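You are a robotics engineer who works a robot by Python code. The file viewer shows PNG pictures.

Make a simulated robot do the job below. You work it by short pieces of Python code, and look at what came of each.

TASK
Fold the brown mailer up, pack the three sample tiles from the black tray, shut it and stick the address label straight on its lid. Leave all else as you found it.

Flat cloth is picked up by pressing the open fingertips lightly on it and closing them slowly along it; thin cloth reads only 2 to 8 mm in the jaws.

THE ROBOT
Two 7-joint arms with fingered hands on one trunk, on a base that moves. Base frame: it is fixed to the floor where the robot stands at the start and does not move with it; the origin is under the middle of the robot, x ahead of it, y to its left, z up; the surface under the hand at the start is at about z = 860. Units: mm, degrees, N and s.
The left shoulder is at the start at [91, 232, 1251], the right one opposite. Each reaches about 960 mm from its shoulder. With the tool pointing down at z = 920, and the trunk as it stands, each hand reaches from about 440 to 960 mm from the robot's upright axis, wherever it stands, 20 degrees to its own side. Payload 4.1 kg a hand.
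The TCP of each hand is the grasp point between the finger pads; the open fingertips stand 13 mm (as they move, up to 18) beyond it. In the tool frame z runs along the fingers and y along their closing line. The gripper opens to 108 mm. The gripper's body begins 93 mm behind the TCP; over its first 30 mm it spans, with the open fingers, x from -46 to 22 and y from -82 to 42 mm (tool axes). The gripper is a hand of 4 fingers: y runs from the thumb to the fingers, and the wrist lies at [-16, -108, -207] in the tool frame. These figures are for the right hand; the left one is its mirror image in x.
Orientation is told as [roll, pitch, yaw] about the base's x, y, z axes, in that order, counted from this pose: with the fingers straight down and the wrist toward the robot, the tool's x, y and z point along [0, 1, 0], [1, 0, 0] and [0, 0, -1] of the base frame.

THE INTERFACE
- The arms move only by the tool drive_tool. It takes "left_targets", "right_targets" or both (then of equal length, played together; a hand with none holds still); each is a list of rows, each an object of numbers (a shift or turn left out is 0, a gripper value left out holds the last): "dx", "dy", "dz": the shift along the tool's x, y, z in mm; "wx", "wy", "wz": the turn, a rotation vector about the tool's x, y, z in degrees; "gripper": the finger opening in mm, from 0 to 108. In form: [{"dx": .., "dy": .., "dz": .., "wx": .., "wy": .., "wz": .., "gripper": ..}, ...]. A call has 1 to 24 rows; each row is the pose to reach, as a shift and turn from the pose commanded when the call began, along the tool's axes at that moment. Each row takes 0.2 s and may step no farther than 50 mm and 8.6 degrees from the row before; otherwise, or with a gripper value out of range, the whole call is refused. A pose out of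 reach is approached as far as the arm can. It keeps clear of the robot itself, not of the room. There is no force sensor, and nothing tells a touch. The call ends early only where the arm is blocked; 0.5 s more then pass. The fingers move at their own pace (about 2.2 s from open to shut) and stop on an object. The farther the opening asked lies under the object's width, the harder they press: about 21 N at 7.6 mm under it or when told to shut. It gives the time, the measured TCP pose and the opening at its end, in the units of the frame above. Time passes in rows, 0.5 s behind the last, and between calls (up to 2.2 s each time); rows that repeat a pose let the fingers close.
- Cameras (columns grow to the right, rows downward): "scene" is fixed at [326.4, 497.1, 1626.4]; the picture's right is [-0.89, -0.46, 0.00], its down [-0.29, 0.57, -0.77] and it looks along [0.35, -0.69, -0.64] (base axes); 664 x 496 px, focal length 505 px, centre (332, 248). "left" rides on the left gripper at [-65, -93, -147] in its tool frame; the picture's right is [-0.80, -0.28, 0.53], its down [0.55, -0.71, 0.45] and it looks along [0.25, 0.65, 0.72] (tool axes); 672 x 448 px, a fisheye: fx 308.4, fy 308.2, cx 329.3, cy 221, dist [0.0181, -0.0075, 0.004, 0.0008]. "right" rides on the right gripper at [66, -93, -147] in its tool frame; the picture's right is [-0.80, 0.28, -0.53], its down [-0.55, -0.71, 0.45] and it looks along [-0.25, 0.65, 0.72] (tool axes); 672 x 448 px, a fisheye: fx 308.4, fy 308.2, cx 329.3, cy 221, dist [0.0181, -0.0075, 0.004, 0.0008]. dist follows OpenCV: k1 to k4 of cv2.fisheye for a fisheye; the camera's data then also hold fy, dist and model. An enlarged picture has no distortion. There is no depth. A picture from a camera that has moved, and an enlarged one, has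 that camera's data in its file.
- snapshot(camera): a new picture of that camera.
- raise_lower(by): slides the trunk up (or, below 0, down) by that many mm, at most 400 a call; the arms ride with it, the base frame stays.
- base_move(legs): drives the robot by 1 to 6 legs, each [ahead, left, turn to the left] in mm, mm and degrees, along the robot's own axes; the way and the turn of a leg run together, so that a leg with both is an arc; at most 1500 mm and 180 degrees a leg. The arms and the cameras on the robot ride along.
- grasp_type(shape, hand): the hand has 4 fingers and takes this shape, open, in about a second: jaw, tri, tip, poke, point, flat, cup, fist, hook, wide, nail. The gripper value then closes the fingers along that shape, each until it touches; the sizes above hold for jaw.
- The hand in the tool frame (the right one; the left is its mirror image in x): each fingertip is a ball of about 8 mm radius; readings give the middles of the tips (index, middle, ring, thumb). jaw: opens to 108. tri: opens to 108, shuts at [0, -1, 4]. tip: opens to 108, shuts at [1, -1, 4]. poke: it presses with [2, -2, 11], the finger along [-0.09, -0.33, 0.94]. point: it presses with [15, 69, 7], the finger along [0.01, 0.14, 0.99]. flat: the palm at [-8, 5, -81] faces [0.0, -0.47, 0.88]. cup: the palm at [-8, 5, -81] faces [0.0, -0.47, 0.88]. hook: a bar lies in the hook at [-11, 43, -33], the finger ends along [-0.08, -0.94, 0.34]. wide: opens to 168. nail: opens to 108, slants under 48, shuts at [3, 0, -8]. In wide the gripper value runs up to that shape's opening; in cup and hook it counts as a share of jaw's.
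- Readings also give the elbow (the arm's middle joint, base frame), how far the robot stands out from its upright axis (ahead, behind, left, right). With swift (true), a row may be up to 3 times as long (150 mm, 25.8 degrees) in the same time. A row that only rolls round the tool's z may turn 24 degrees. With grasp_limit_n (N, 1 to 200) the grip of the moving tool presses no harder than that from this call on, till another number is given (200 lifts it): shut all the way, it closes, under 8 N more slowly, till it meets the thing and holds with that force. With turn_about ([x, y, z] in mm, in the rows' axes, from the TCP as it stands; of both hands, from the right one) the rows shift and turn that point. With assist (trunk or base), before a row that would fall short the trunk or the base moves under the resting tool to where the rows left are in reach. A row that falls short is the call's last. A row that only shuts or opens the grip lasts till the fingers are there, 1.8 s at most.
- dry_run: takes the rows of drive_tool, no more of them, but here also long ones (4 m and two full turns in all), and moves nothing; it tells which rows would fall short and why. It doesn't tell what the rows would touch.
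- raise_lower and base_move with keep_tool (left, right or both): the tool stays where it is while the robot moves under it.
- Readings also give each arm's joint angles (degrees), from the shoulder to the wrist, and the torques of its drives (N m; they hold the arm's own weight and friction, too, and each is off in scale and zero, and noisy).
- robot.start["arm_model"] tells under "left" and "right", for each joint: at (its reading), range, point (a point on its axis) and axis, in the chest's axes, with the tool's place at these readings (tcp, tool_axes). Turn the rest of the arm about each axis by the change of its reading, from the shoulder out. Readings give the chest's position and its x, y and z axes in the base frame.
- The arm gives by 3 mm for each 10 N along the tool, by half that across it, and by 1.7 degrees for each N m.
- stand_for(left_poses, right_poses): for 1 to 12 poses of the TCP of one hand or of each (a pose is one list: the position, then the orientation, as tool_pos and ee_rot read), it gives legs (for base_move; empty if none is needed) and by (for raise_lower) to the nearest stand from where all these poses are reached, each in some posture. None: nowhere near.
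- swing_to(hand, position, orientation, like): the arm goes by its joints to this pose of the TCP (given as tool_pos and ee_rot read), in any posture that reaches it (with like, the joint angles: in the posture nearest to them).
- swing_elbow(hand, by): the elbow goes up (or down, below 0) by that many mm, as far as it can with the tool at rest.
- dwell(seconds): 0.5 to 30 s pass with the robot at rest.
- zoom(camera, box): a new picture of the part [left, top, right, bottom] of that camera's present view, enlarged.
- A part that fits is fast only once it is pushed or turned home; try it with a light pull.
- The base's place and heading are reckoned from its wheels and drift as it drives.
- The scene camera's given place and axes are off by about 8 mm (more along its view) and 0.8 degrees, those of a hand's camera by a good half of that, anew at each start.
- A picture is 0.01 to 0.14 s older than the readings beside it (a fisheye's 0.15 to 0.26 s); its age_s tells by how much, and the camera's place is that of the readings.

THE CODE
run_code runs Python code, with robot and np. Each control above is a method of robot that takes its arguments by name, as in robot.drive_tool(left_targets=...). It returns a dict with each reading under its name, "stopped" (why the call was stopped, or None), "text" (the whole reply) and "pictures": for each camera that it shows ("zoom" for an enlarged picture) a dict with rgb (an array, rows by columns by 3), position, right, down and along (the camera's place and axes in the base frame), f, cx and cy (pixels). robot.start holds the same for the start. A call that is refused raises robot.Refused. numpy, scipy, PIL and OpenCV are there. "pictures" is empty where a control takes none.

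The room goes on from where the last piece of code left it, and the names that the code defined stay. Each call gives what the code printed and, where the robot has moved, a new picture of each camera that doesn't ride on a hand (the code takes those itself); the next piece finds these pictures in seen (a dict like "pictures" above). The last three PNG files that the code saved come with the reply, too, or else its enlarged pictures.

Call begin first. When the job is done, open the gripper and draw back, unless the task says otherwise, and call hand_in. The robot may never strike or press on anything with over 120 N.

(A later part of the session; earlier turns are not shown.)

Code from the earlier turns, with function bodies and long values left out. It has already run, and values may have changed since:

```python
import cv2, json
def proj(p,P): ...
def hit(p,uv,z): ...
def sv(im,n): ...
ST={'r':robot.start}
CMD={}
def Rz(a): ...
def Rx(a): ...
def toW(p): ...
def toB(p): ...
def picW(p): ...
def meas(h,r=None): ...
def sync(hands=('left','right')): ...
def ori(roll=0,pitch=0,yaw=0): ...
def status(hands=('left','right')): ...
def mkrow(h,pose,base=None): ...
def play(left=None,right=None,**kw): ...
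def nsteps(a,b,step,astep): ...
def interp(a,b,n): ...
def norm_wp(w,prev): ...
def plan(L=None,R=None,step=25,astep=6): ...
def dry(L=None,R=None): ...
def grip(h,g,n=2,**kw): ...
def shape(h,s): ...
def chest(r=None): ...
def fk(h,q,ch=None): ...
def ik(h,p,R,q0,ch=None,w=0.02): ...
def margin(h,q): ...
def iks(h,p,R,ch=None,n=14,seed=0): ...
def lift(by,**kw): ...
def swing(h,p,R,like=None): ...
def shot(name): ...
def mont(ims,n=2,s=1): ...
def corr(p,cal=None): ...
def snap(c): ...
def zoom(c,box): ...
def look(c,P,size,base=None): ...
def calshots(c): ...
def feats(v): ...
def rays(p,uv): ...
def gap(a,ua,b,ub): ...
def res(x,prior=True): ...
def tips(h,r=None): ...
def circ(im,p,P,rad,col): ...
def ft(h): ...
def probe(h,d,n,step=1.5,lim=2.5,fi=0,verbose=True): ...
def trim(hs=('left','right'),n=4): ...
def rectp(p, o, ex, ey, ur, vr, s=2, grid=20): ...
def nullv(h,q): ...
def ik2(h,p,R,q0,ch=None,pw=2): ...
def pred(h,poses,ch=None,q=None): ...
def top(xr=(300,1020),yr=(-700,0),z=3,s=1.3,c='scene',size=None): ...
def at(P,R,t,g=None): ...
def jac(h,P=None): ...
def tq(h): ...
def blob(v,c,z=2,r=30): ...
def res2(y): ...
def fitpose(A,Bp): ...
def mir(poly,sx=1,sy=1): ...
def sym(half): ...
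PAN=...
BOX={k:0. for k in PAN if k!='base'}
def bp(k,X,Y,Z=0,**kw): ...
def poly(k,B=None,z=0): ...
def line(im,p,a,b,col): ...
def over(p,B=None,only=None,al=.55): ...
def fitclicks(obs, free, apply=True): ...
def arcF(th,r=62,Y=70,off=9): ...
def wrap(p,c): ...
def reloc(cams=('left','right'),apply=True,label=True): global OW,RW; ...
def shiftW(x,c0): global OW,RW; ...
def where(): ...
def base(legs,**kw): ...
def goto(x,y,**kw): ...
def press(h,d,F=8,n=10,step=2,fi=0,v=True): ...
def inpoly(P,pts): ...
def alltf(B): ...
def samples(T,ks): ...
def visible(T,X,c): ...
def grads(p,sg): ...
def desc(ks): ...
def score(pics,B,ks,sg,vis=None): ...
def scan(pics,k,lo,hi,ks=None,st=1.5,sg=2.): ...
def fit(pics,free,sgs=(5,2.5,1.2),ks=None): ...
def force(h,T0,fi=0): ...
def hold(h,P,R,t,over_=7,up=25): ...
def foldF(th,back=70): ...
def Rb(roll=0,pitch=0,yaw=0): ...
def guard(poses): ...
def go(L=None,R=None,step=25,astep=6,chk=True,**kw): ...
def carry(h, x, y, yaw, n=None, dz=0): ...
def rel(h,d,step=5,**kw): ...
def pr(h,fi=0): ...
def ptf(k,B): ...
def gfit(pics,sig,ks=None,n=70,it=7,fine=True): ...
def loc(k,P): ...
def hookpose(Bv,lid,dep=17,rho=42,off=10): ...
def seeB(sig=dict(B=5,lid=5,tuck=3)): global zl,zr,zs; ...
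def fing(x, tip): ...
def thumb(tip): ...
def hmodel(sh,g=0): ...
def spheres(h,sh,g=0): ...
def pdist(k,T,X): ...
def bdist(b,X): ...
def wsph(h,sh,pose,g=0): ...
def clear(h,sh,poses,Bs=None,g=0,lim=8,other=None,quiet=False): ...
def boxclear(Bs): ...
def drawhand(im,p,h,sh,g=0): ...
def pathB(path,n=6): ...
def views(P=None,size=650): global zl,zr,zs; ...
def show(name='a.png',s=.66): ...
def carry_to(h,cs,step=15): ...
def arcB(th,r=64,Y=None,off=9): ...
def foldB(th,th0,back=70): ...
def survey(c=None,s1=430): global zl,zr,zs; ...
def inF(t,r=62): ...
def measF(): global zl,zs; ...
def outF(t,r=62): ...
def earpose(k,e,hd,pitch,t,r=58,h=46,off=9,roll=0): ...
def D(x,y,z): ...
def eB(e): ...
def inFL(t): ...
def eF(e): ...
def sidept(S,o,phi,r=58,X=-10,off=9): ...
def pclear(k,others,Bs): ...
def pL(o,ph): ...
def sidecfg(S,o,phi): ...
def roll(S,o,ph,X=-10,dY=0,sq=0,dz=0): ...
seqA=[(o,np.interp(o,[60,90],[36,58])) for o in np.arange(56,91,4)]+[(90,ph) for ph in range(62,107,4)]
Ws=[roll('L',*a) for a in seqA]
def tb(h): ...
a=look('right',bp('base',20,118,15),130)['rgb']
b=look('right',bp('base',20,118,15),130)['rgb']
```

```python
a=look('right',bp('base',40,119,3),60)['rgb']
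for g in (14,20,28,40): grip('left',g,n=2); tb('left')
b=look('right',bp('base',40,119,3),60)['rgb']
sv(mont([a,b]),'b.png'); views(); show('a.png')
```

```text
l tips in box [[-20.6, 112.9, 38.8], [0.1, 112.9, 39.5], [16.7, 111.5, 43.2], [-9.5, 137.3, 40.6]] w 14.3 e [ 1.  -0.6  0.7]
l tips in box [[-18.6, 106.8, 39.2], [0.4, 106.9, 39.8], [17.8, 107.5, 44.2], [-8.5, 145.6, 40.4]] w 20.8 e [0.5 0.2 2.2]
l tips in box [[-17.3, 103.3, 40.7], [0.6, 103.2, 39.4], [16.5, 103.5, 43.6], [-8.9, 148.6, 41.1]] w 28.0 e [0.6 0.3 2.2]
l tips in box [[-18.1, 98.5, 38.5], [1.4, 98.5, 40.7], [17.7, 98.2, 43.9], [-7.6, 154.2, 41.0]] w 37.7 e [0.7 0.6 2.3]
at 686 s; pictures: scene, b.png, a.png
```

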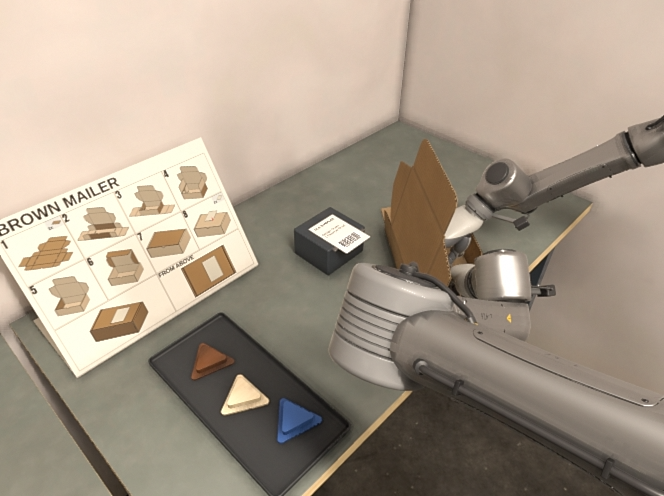

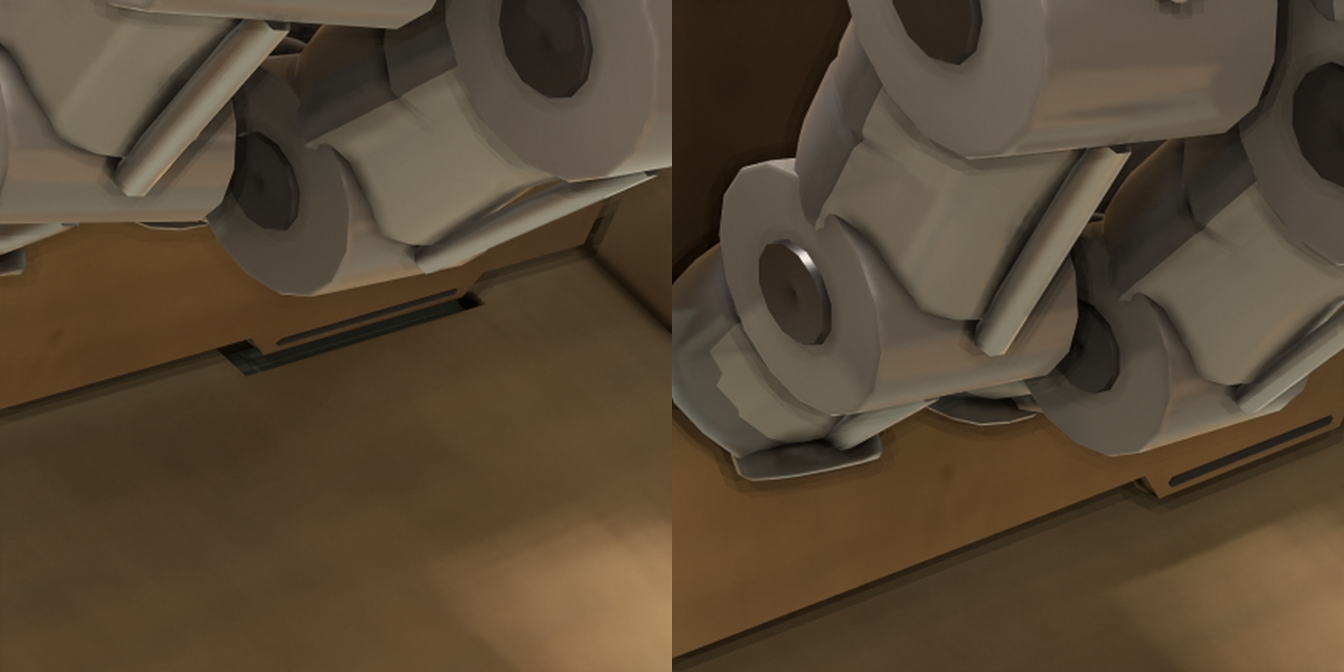

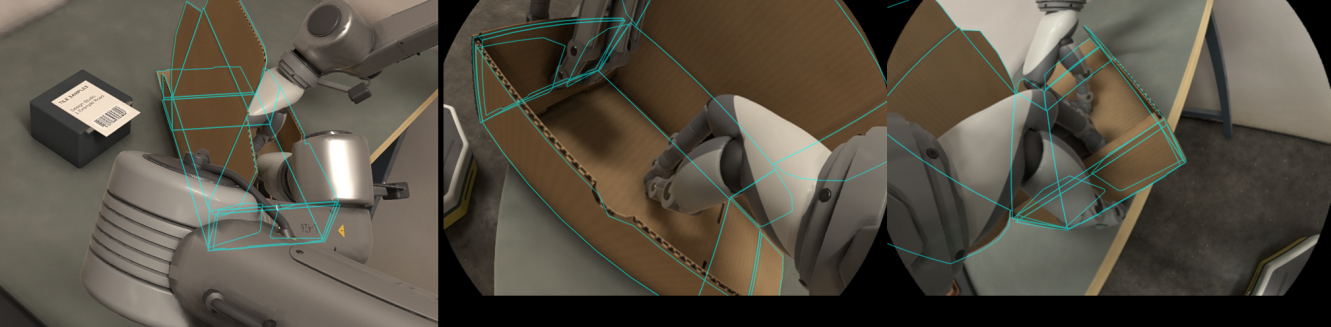

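```python
rel('left',D(0,2,6))
for g in (28,18,10,0): grip('left',g,n=2)
tb('left'); robot.dwell(seconds=1)
ims=[look('right',bp('base',40,119,3),45)['rgb']]; pro=[look('right',bp('base',-79,122,76),40)['rgb']]
for k in range(2):
    rel('left',[0,0,-5],step=1.5); tb('left'); pr('right')
    ims.append(look('right',bp('base',40,119,3),45)['rgb']); pro.append(look('right',bp('base',-79,122,76),40)['rgb'])
sv(mont(ims+pro,3,.7),'a.png')
```

```text
l tips in box [[-16.9, 114.8, 45.3], [-0.2, 115.3, 44.2], [16.6, 115.5, 48.1], [-11.5, 134.5, 46.6]] w 10.8 e [-0.2 -0.5  0.4]
l tips in box [[-18.9, 115.5, 44.6], [-0.9, 114.5, 44.4], [16.4, 114.6, 48.3], [-11.6, 133.9, 45.9]] w 10.0 e [ 0.3 -1.2  5.5]
r tip [ 561.  -166.9   10.5] [6.9 6.1 5.4] e [ 5.  -1.7  8.2]
l tips in box [[-17.5, 116.2, 45.2], [-0.2, 116.4, 45.0], [16.8, 116.3, 48.8], [-10.7, 134.6, 45.3]] w 10.5 e [ 0.3 -0.  10. ]
r tip [ 560.9 -166.9   10.6] [6.9 6.1 5.4] e [ 4.9 -1.7  8.3]
at 695 s; pictures: scene, a.png
```

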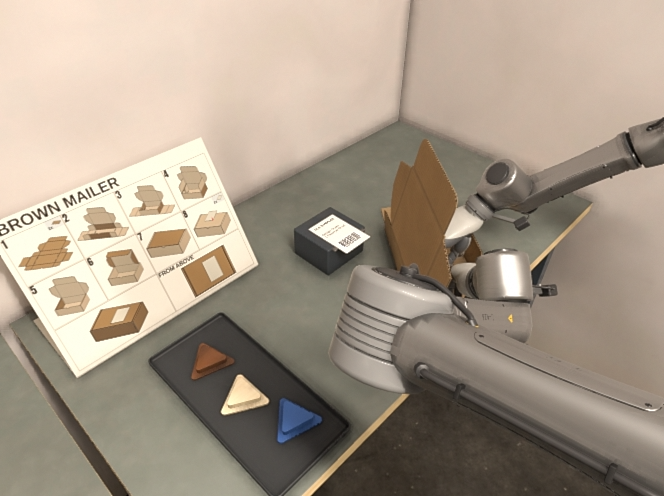

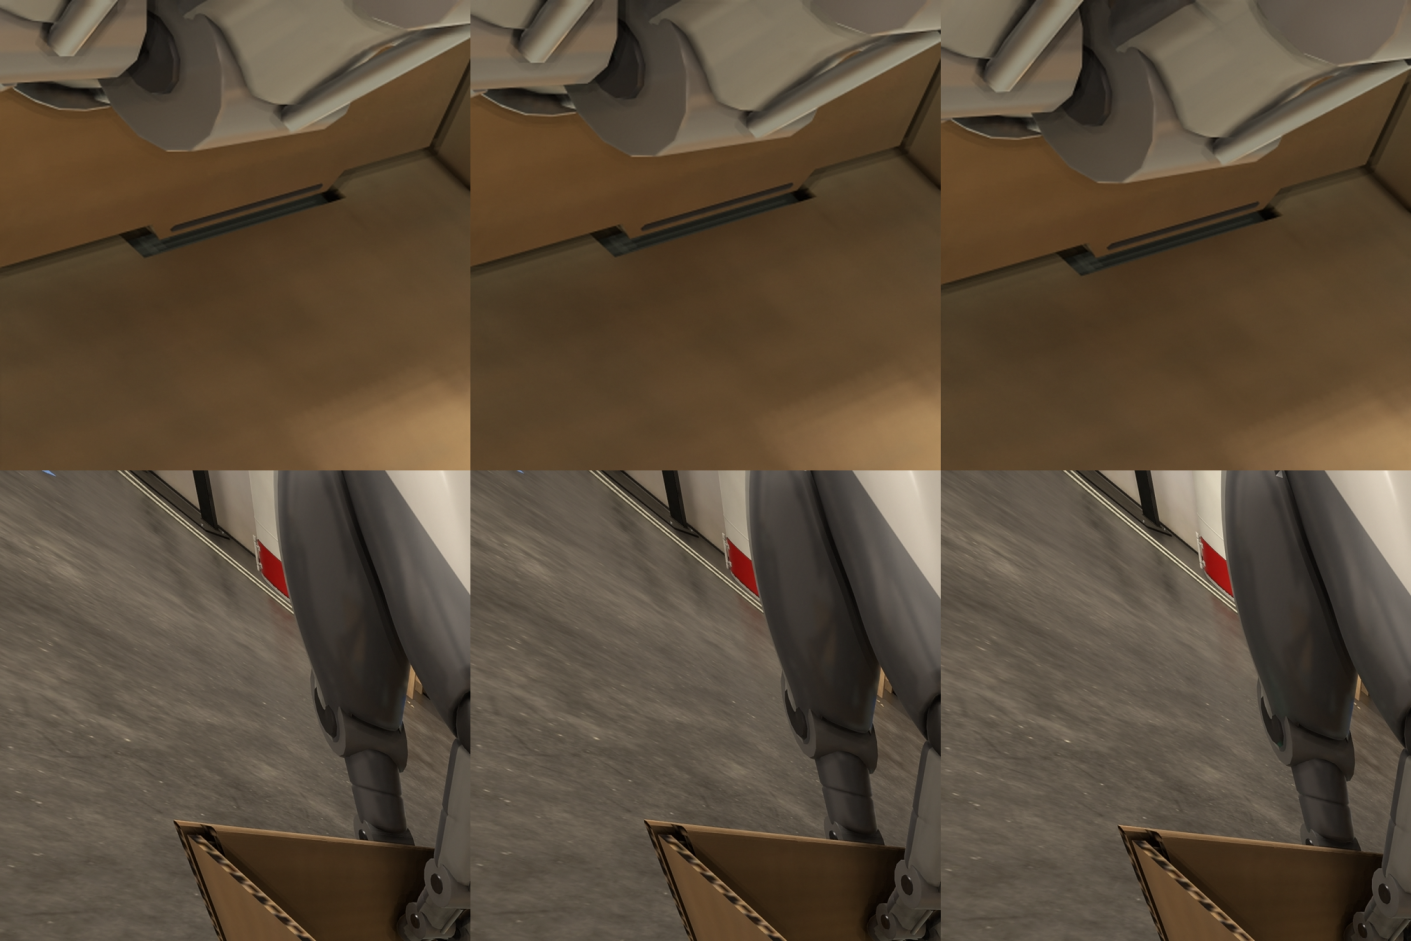

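```python
def look(c,P,size,base=None):
    b=base or snap(c); uv=proj(b,P)[0]; d=np.linalg.norm(np.array(P)-b['position']); hw=b['f']*size/2/d
    H,Wd=b['rgb'].shape[:2]
    if not(0<uv[0]<Wd and 0<uv[1]<H): return None
    hh=hw*(.75 if c=='scene' else 1); hw=min(hw,Wd/2); hh=min(hh,H/2)
    u=np.clip(uv[0],hw,Wd-hw); v=np.clip(uv[1],hh,H-hh)
    return zoom(c,[u-hw,v-hh,u+hw,v+hh])
def crop(p,P,size,out=450):
    uv=proj(p,P)[0]; hw=p['f']*size/2/((np.array(P)-p['position'])@p['along']); s=out/(2*hw)
    return cv2.warpAffine(p['rgb'],np.array([[s,0,out/2-uv[0]*s],[0,s,out/2-uv[1]*s]]),(out,out),flags=cv2.INTER_CUBIC)
def gam(im,g=.7): return (255*(im/255.)**g).astype(np.uint8)
Pt=bp('base',30,119,3); Ps=bp('base',-80,122,78)
za=look('right',Pt,40); zb=look('right',Ps,30); zc=look('left',Ps,40)
ims=[gam(crop(za,Pt,26)),gam(zb['rgb'][::1,::1]),gam(zc['rgb'])]
rel('left',[0,0,9],step=2); tb('left')
for g in (14,20,26): grip('left',g,n=2)
tb('left'); zd=look('right',Pt,40); ims.append(gam(crop(zd,Pt,26)))
sv(mont([cv2.resize(i,(560,560)) for i in ims],2),'a.png')
```

```text
l tips in box [[-18.2, 117.0, 43.8], [-0.2, 116.8, 45.5], [17.1, 115.9, 48.4], [-11.0, 135.6, 47.5]] w 10.2 e [-0.   0.3  1.5]
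l tips in box [[-15.6, 104.4, 43.4], [1.1, 104.3, 42.5], [20.0, 105.8, 46.7], [-6.0, 147.9, 43.4]] w 28.9 e [ 2.1  1.2 -0.1]
at 700 s; pictures: scene, a.png
```

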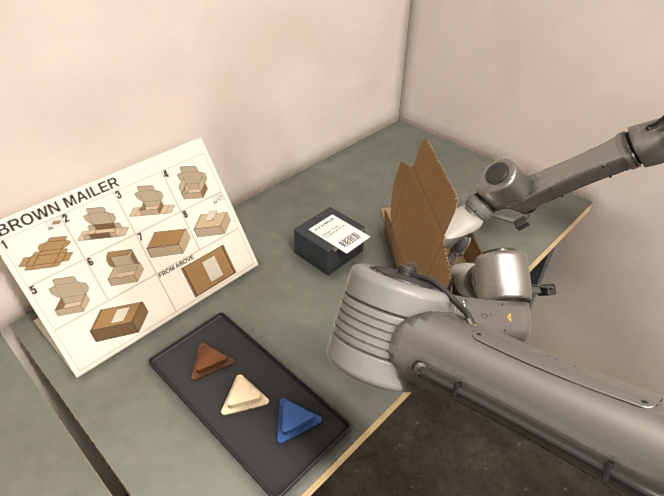

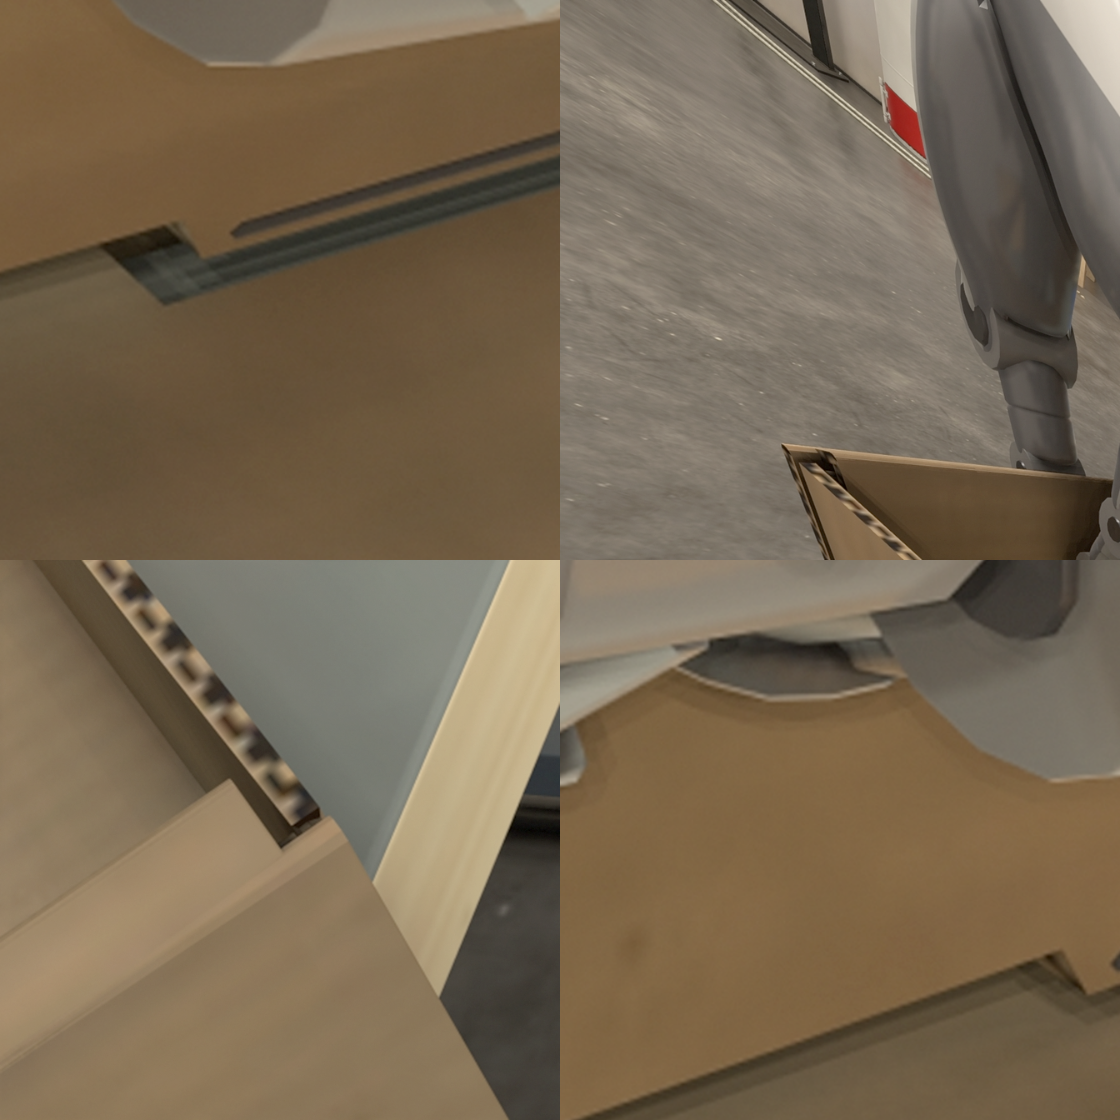

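```python
for g in (18,10,0): grip('left',g,n=2)
robot.dwell(seconds=2); tb('left')
Pt=bp('base',43,119,3)
v1=look('right',Pt,50); sv(gam(v1['rgb']),'a.png')
p0,R0_=CMD['right']; piv=p0+R0_@np.array([-2,1,4.])
def spin(a): return (piv+Rz(a)@(p0-piv),Rz(a)@R0_)
go(R=[spin(a) for a in (7,14,21,28,35)],astep=4); status(['right']); robot.dwell(seconds=.5)
v2=look('right',Pt,50); sv(gam(v2['rgb']),'b.png'); print(loc('base',v1['position']),loc('base',v2['position'])); tb('left')
```

```text
l tips in box [[-16.2, 116.8, 44.2], [1.2, 116.3, 44.1], [19.6, 115.2, 46.7], [-9.5, 135.6, 45.3]] w 12.5 e [ 0.9  1.3 -0.3]
R [ 563.4 -172.5   13.8] [-1.000e-01 -6.300e+00  1.007e+02] w 0.0 jaw err [3.2 2.9 6.8] [ 0.3 -0.   0. ] elb [ 302. -349.  352.] q [65, 40, -102, 38, -20, 67, 62]
[-124.37773565   10.58473235  156.78140352] [-123.18849482  -65.1110075   156.9771562 ]
l tips in box [[-17.1, 116.0, 42.3], [0.2, 115.6, 42.4], [18.8, 115.5, 44.4], [-10.2, 135.7, 44.7]] w 11.0 e [ 0.4  0.8 -0.9]
at 708 s; pictures: scene, a.png, b.png
```

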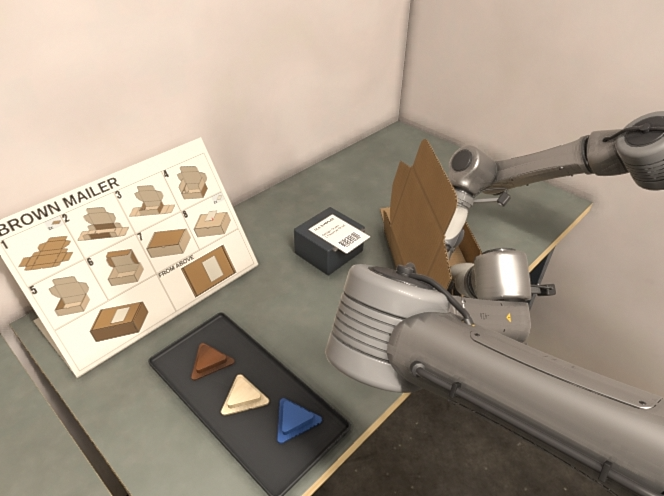

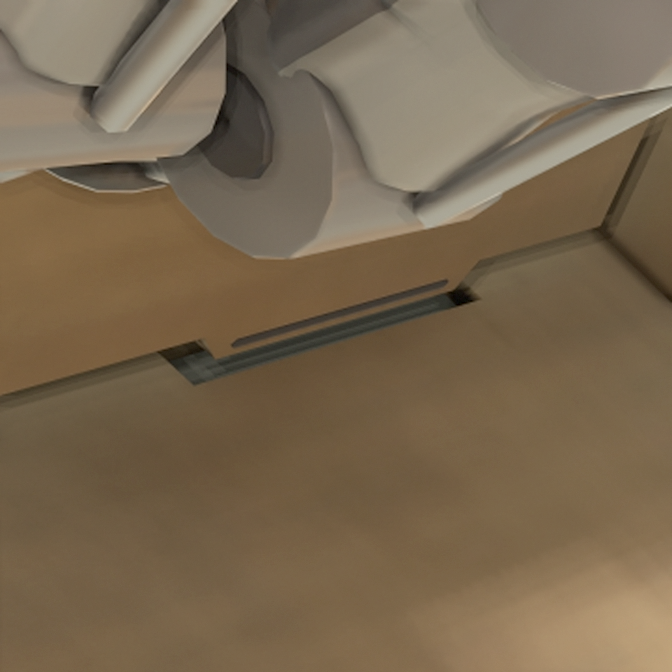

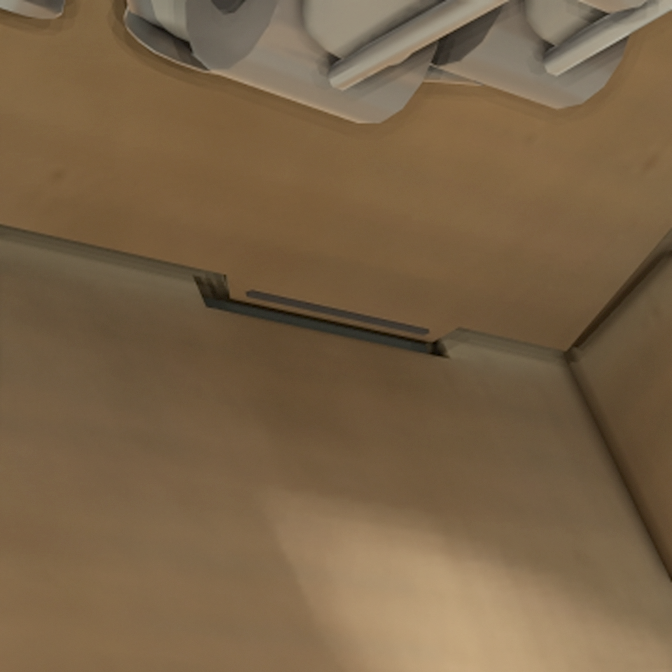

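```python
def appY(v,pts): return np.array([loc('base',hit(v,uv,2))[:2] for uv in pts])
A={}
for nm,v,d in(('1',v1,dict(near=[(195,385),(481,299)],tip=[(217,360),(455,290)],bead=[(232,343),(447,283)],wall=[(200,340),(480,260)])),('2',v2,dict(near=[(207,306),(450,357)],tip=[(230,297),(438,341)],bead=[(247,293),(429,331)],wall=[(226,274),(457,329)]))):
    c=loc('base',v['position']); n=appY(v,d['near']); sl=(119-c[1])/(c[2]-1)
    A[nm]=(sl,{k:float(np.mean(appY(v,p)[:,1]-np.interp(appY(v,p)[:,0],n[:,0],n[:,1]))) for k,p in d.items()}); print(nm,round(sl,2),n.round(1).tolist(),{k:round(x,2) for k,x in A[nm][1].items()})
for k in('tip','bead','wall'):
    dz=(A['2'][1][k]-A['1'][1][k])/(A['2'][0]-A['1'][0]); print(k,'above base top',round(dz,2),'beyond near edge',round(A['1'][1][k]-dz*A['1'][0],2))
sv(gam(look('scene',bp('base',80,122,75),60)['rgb']),'a.png')
```

```text
1 0.7 [[28.7, 122.8], [62.9, 123.1]] {'near': 0.0, 'tip': 1.66, 'bead': 2.71, 'wall': 3.97}
2 1.18 [[27.8, 122.9], [61.8, 123.4]] {'near': 0.0, 'tip': 2.29, 'bead': 3.62, 'wall': 5.56}
tip above base top 1.3 beyond near edge 0.76
bead above base top 1.9 beyond near edge 1.39
wall above base top 3.28 beyond near edge 1.69
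at 708 s; pictures: a.png
```

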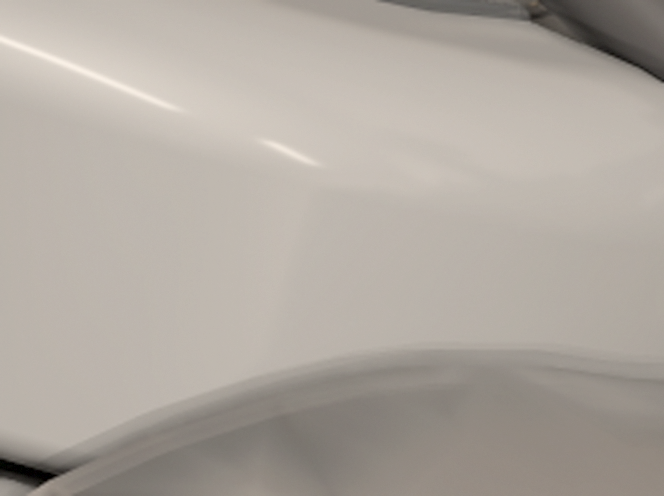

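```python
rel('right',[0,0,20],step=5); p=CMD['right'][0]
Rv=Rb(0,-35,0)
go(R=[p+D(-10,-10,85),(bp('base',-130,-30,125),Rb(0,-15,20)),(bp('base',-160,52,45),Rv)],step=20); status(['right']); tb('left')
robot.dwell(seconds=.5); b=snap('right'); print(loc('base',b['position']))
BOX.update(x=546,y=-157,oL=90,sL=90,iL=90); gfit([b,snap('left'),look('scene',bp('base',0,0,50),600)],dict(x=2,y=2,yaw=1,B=2,F=2))
Ps=bp('base',-80,122,77); z=look('right',Ps,45,b); sv(gam(z['rgb']),'a.png')
im=gam(rectp(z,bp('base',-79,0,0),-D(0,1,0),[0,0,-1],(-136,-108),(-90,-66),s=24,grid=2)); sv(im,'b.png')
```

```text
R [ 406.3 -248.3   44.3] [ -0.3 -35.2  51.2] w 0.0 jaw err [ 1.3 -1.7 -1.7] [ 0.  -0.3  0.3] elb [  10. -539.  303.] q [7, 68, -49, 103, 8, 19, 39]
l tips in box [[-17.5, 115.3, 43.8], [0.2, 115.9, 44.1], [17.8, 116.5, 45.9], [-10.5, 135.0, 46.2]] w 11.7 e [0.8 0.1 0.6]
[-323.59553705  114.52781724  117.6133685 ]
fit {'x': 547.9, 'y': -153.0, 'yaw': 52.3, 'B': 83.9, 'F': 88.0} 786
at 715 s; pictures: scene, a.png, b.png
```

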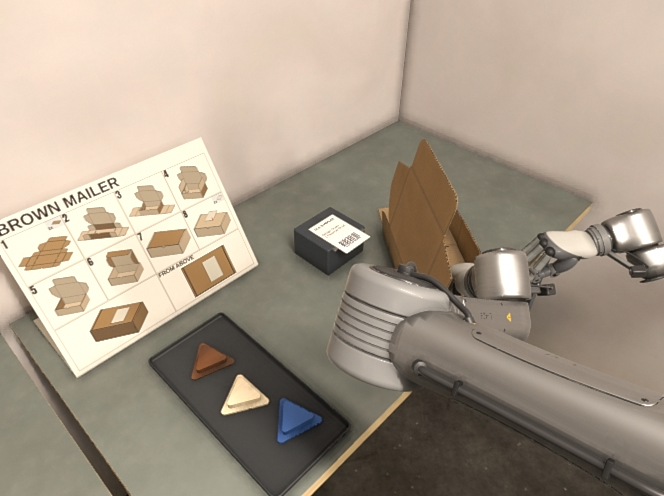

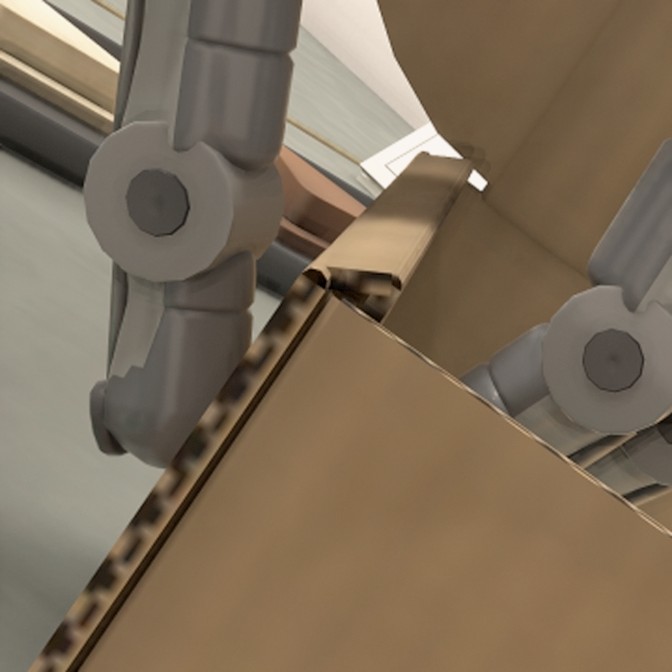

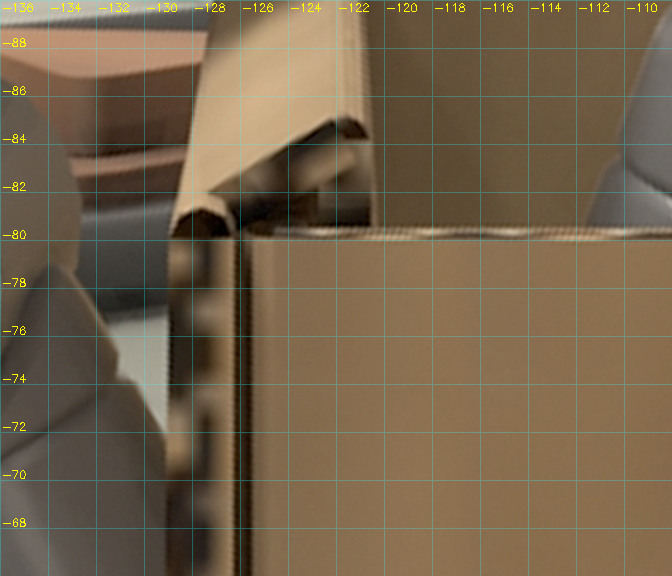

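```python
d=np.array([32,-26,0.])
go(L=[CMD['left'][0]+d],R=[CMD['right'][0]+d],step=8); BOX['x']+=d[0]; BOX['y']+=d[1]
def prof(S='L',c='right',fitpose=False):
    robot.dwell(seconds=.5); b=snap(c); sg=1 if S=='L' else -1
    if fitpose: gfit([b,snap('left' if c=='right' else 'right'),look('scene',bp('base',0,0,50),600)],dict(x=2,y=2,yaw=1.2,B=2,F=2))
    z=look(c,bp('base',-80,122*sg,77),55,b)
    return gam(rectp(z,bp('base',-79,0,0),-D(0,1,0),[0,0,-1],(-140,-104) if S=='L' else (104,140),(-93,-65),s=12,grid=4))
BOX.update(sL=61,iL=119)
ims=[prof(fitpose=True)]; tb('left')
rel('left',[0,0,-12],step=2); tb('left'); ims.append(prof())
robot.dwell(seconds=30); robot.dwell(seconds=30); ims.append(prof()); tb('left')
rel('left',[0,0,ST['r']['left_tool_pos'][2]-860-CMD['left'][0][2]],step=2); ims.append(prof())
for g in (14,22,32,45,60): grip('left',g,n=2)
ims.append(prof()); tb('left')
sv(mont(ims,3),'a.png'); views(); show('b.png')
```

```text
fit {'x': 581.8, 'y': -175.1, 'yaw': 54.6, 'B': 84.2, 'F': 87.8} 738
l tips in box [[-14.5, 114.7, 44.8], [4.0, 114.6, 44.5], [20.6, 114.6, 46.3], [-5.5, 134.3, 46.6]] w 12.1 e [2.5 2.6 1. ]
l tips in box [[-16.4, 115.7, 41.8], [1.4, 116.0, 41.9], [19.5, 115.4, 44.1], [-8.3, 135.6, 43.1]] w 13.8 e [1.  0.6 9.7]
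l tips in box [[-16.4, 115.7, 41.8], [1.4, 116.0, 41.9], [19.5, 115.4, 44.1], [-8.3, 135.6, 43.1]] w 13.8 e [1.  0.6 9.7]
l tips in box [[-18.7, 90.4, 42.5], [-1.1, 88.7, 41.2], [17.5, 87.8, 46.6], [-0.2, 164.7, 43.3]] w 58.9 e [1.  0.9 1.9]
at 790 s; pictures: scene, a.png, b.png
```

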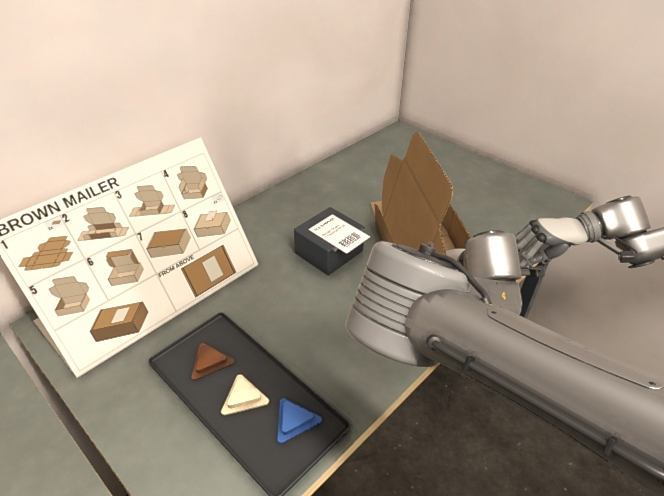

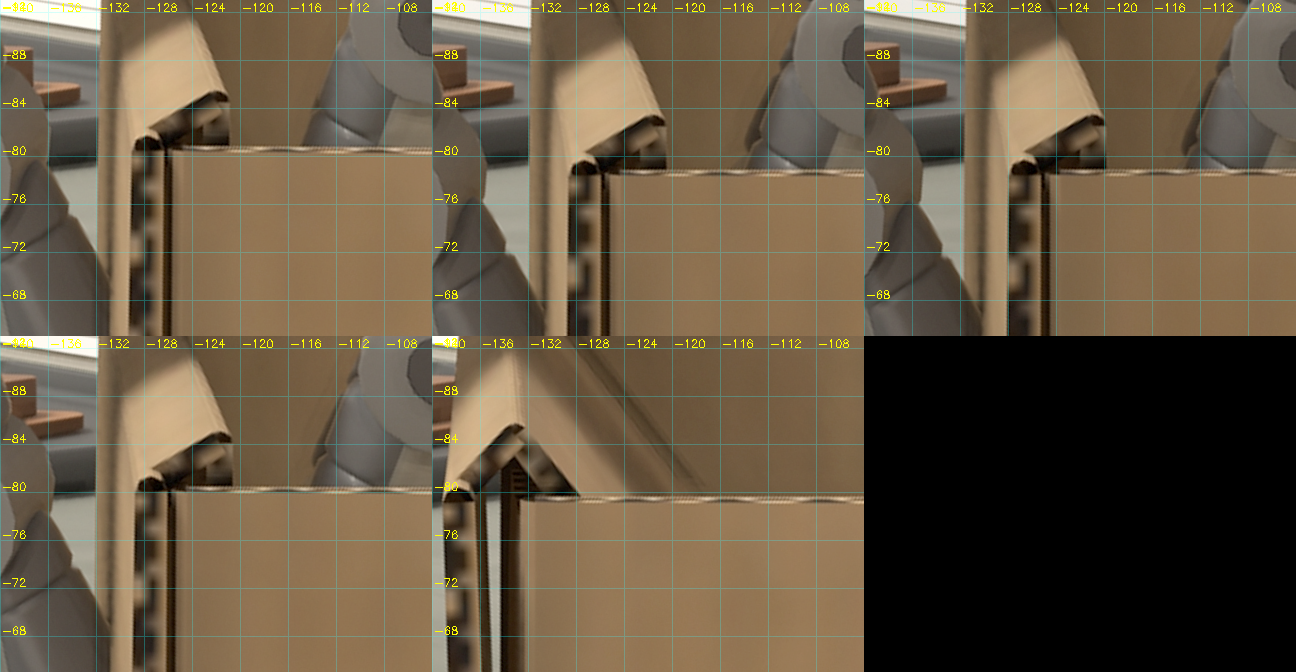

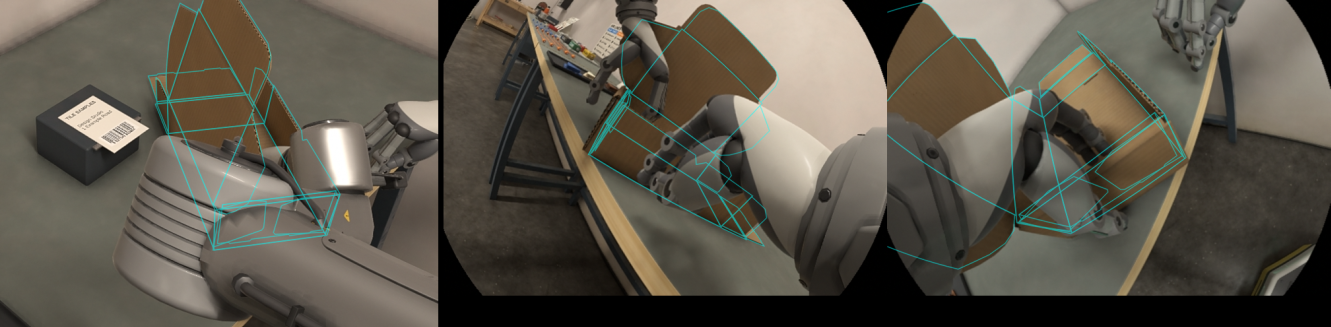

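```python
print(BOX)
status()
im=prof()
```

```text
{'F': 87.84418135138662, 'B': 84.18328620324714, 'lid': 17.045506982476102, 'tuck': 1.2446105070874127, 'eFL': 94.55840973427536, 'eBL': 99.74262884427189, 'oL': 90, 'sL': 61, 'iL': 119, 'dL': -0.3484437500745128, 'eFR': 0.0, 'eBR': 0.0, 'oR': 0.0, 'sR': 0.0, 'iR': 0.0, 'dR': 0.0, 'x': 581.7758221733559, 'y': -175.1491806035342, 'yaw': 54.60173455351955, 'z': 1.0, 'tilt': 0}
L [ 473.7 -107.3   47.3] [ -0.1  -0.2 -39.2] w 58.9 jaw err [1.  0.9 1.9] [-0.2 -0.1  0. ] elb [350. 274. 413.] q [82, 18, -109, 93, 31, -42, 90]
R [ 439.1 -272.3   47.6] [ -0.2 -35.2  51.2] w 0.0 jaw err [2.1 0.3 1.6] [ 0.1 -0.3  0.3] elb [  29. -541.  314.] q [12, 69, -53, 97, 9, 23, 42]
at 790 s; pictures: scene, 1032_zoom.png
```

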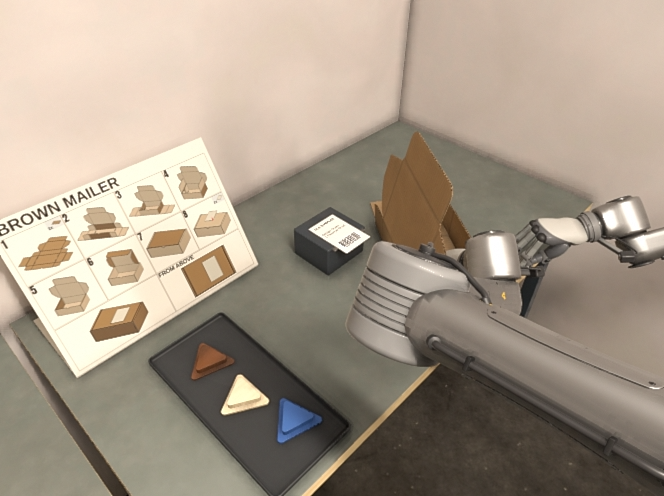

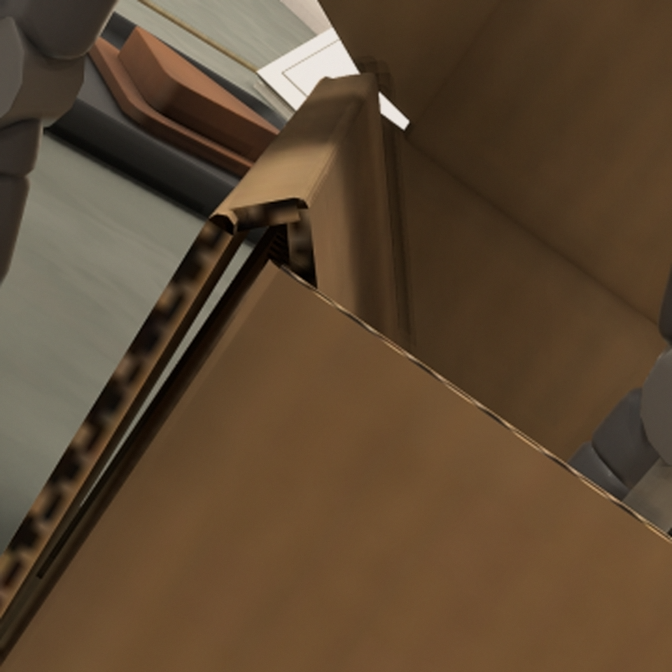

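```python
a=snap('left'); b=snap('right')
sv(mont([gam(a['rgb']),gam(b['rgb'])]),'a.png')
```

```text
at 790 s; pictures: a.png
```

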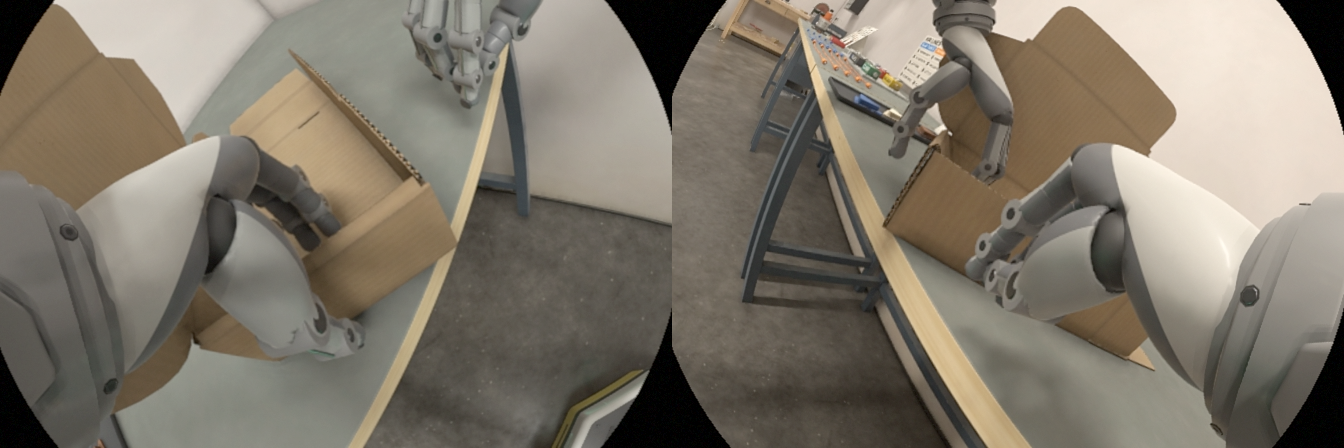

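```python
sv(im,'a.png')
```

```text
at 790 s; pictures: a.png
```

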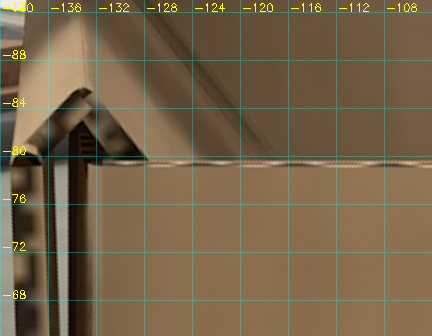

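```python
print(PAN)
sv(im,'a.png')
```

```text
{'base': (None, None, None, [(-81.3, 126), (81.3, 126), (81.3, -126), (-81.3, -126)]), 'F': ('base', (-81.3, 0), (-1, 0), [(-81.3, 124.3), (-160, 124.3), (-160, 10), (-150, 0), (-150, 0), (-160, -10), (-160, -124.3), (-81.3, -124.3)]), 'B': ('base', (81.3, 0), (1, 0), [(81.3, 124.3), (159.7, 124.3), (159.7, -124.3), (81.3, -124.3)]), 'lid': ('B', (159.7, 0), (1, 0), [(159.7, 115.5), (319.5, 115.5), (319.5, -115.5), (159.7, -115.5)]), 'tuck': ('lid', (319.5, 0), (1, 0), [(319.5, 111), (368, 111), (385, 104), (392, 87), (392, -87), (385, -104), (368, -111), (319.5, -111)]), 'eFL': ('F', (0, 123.5), (0, 1), [(-85, 123.5), (-85, 197), (-89, 200), (-141.5, 200), (-154, 175), (-158, 123.5)]), 'eBL': ('B', (0, 123.5), (0, 1), [(85, 123.5), (85, 197), (89, 200), (141.5, 200), (154, 175), (158, 123.5)]), 'oL': ('base', (0, 126), (0, 1), [(-83, 126), (-83, 205.7), (83, 205.7), (83, 126)]), 'sL': ('oL', (0, 205.7), (0, 1), [(-79, 205.7), (-79, 211.5), (79, 211.5), (79, 205.7)]), 'iL': ('sL', (0, 211.5), (0, 1), [(-78.5, 211.5), (-76, 287.5), (-60, 287.5), (-58, 290.5), (-29, 290.5), (-27, 287.5), (27, 287.5), (29, 290.5), (58, 290.5), (60, 287.5), (76, 287.5), (78.5, 211.5)]), 'dL': ('lid', (0, 115.5), (0, 1), [(162, 115.5), (166, 135), (180, 152), (200, 167), (230, 184.5), (289, 184.5), (313, 115.5)]), 'eFR': ('F', (0, -123.5), (0, -1), [(-85, -123.5), (-85, -197), (-89, -200), (-141.5, -200), (-154, -175), (-158, -123.5)]), 'eBR': ('B', (0, -123.5), (0, -1), [(85, -123.5), (85, -197), (89, -200), (141.5, -200), (154, -175), (158, -123.5)]), 'oR': ('base', (0, -126), (0, -1), [(-83, -126), (-83, -205.7), (83, -205.7), (83, -126)]), 'sR': ('oR', (0, -205.7), (0, -1), [(-79, -205.7), (-79, -211.5), (79, -211.5), (79, -205.7)]), 'iR':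 ('sR', (0, -211.5), (0, -1), [(-78.5, -211.5), (-76, -287.5), (-60, -287.5), (-58, -290.5), (-29, -290.5), (-27, -287.5), (27, -287.5), (29, -290.5), (58, -290.5), (60, -287.5), (76, -287.5), (78.5, -211.5)]), 'dR': ('lid', (0, -115.5), (0, -1), [(162, -115.5), (166, -135), (180, -152), (200, -167), (230, -184.5), (289, -184.5), (313, -115.5)])}
at 790 s; pictures: a.png
```

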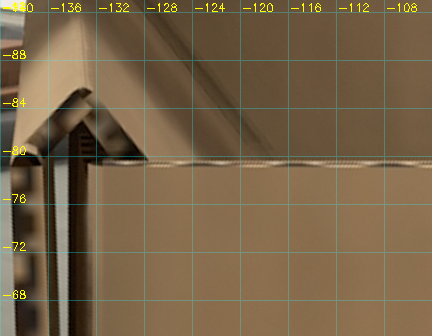

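```python
grip('left',90)
go(L=[CMD['left'][0]+[0,0,75]],step=15)
go(L=[(CMD['left'][0]+D(-10,50,40),Rb(0,-28,-90))])
status()
ims=[]
for sh in ['hook','cup']:
    shape('left',sh)
    for g in [108,80,55,30,0]:
        grip('left',g,n=3)
        f=ft('left'); u=(f[:,1]-5)*.88+(f[:,2]+81)*.47; n=-(f[:,1]-5)*.47+(f[:,2]+81)*.88
        print(sh,g,ST['r']['left_width'],'x',f[:,0].round(),'u',u.round(),'n',n.round())
        if g in(108,55,0):
            robot.dwell(seconds=.5); z=look('right',CMD['left'][0]+CMD['left'][1]@[0,10,-50],260); ims.append(gam(z['rgb']))
    grip('left',108,n=2)
sv(mont(ims,3,.6),'a.png')
```

```text
L [426.6 -86.9 161.4] [ -0.2 -28.4 -35. ] w 93.2 jaw err [0.4 0.5 1. ] [-0.4 -0.2  0.3] elb [336. 357. 383.] q [74, 29, -104, 116, -10, -66, 107]
R [ 438.8 -271.6   47.1] [ -0.2 -35.   51.3] w 0.0 jaw err [1.8 1.  1.1] [-0.1 -0.1  0.4] elb [  34. -539.  313.] q [12, 69, -53, 97, 9, 24, 42]
hook 108 40.3 x [ -9.  11.  31. -12.] u [75. 64. 55. 63.] n [38. 45. 43. 32.]
hook 80 33.0 x [ -8.  11.  31. -12.] u [70. 46. 37. 63.] n [37. 45. 42. 36.]
hook 55 22.2 x [ -8.  11.  29. -11.] u [71. 23. 16. 62.] n [35. 34. 33. 34.]
hook 30 13.6 x [ -7.  11.  28. -12.] u [70. 10.  7. 63.] n [35. 19. 21. 34.]
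hook 0 13.2 x [ -7.  11.  28. -12.] u [ 70.  -3. -10.  63.] n [35. 10.  7. 34.]
cup 108 59.7 x [-20.  10.  41. -10.] u [113. 126. 114.  59.] n [-3. -4.  1. 43.]
cup 80 47.6 x [-21.  10.  40. -10.] u [111. 123. 112.  59.] n [ 9.  8. 10. 43.]
cup 55 30.0 x [-19.  10.  40. -10.] u [107. 119. 109.  59.] n [19. 18. 17. 42.]
cup 30 16.1 x [-18.   9.  36. -10.] u [100. 111. 101.  59.] n [31. 32. 30. 44.]
cup 0 0.0 x [-11.  10.  31. -10.] u [68. 60. 51. 59.] n [56. 67. 64. 46.]
at 827 s; pictures: scene, a.png
```

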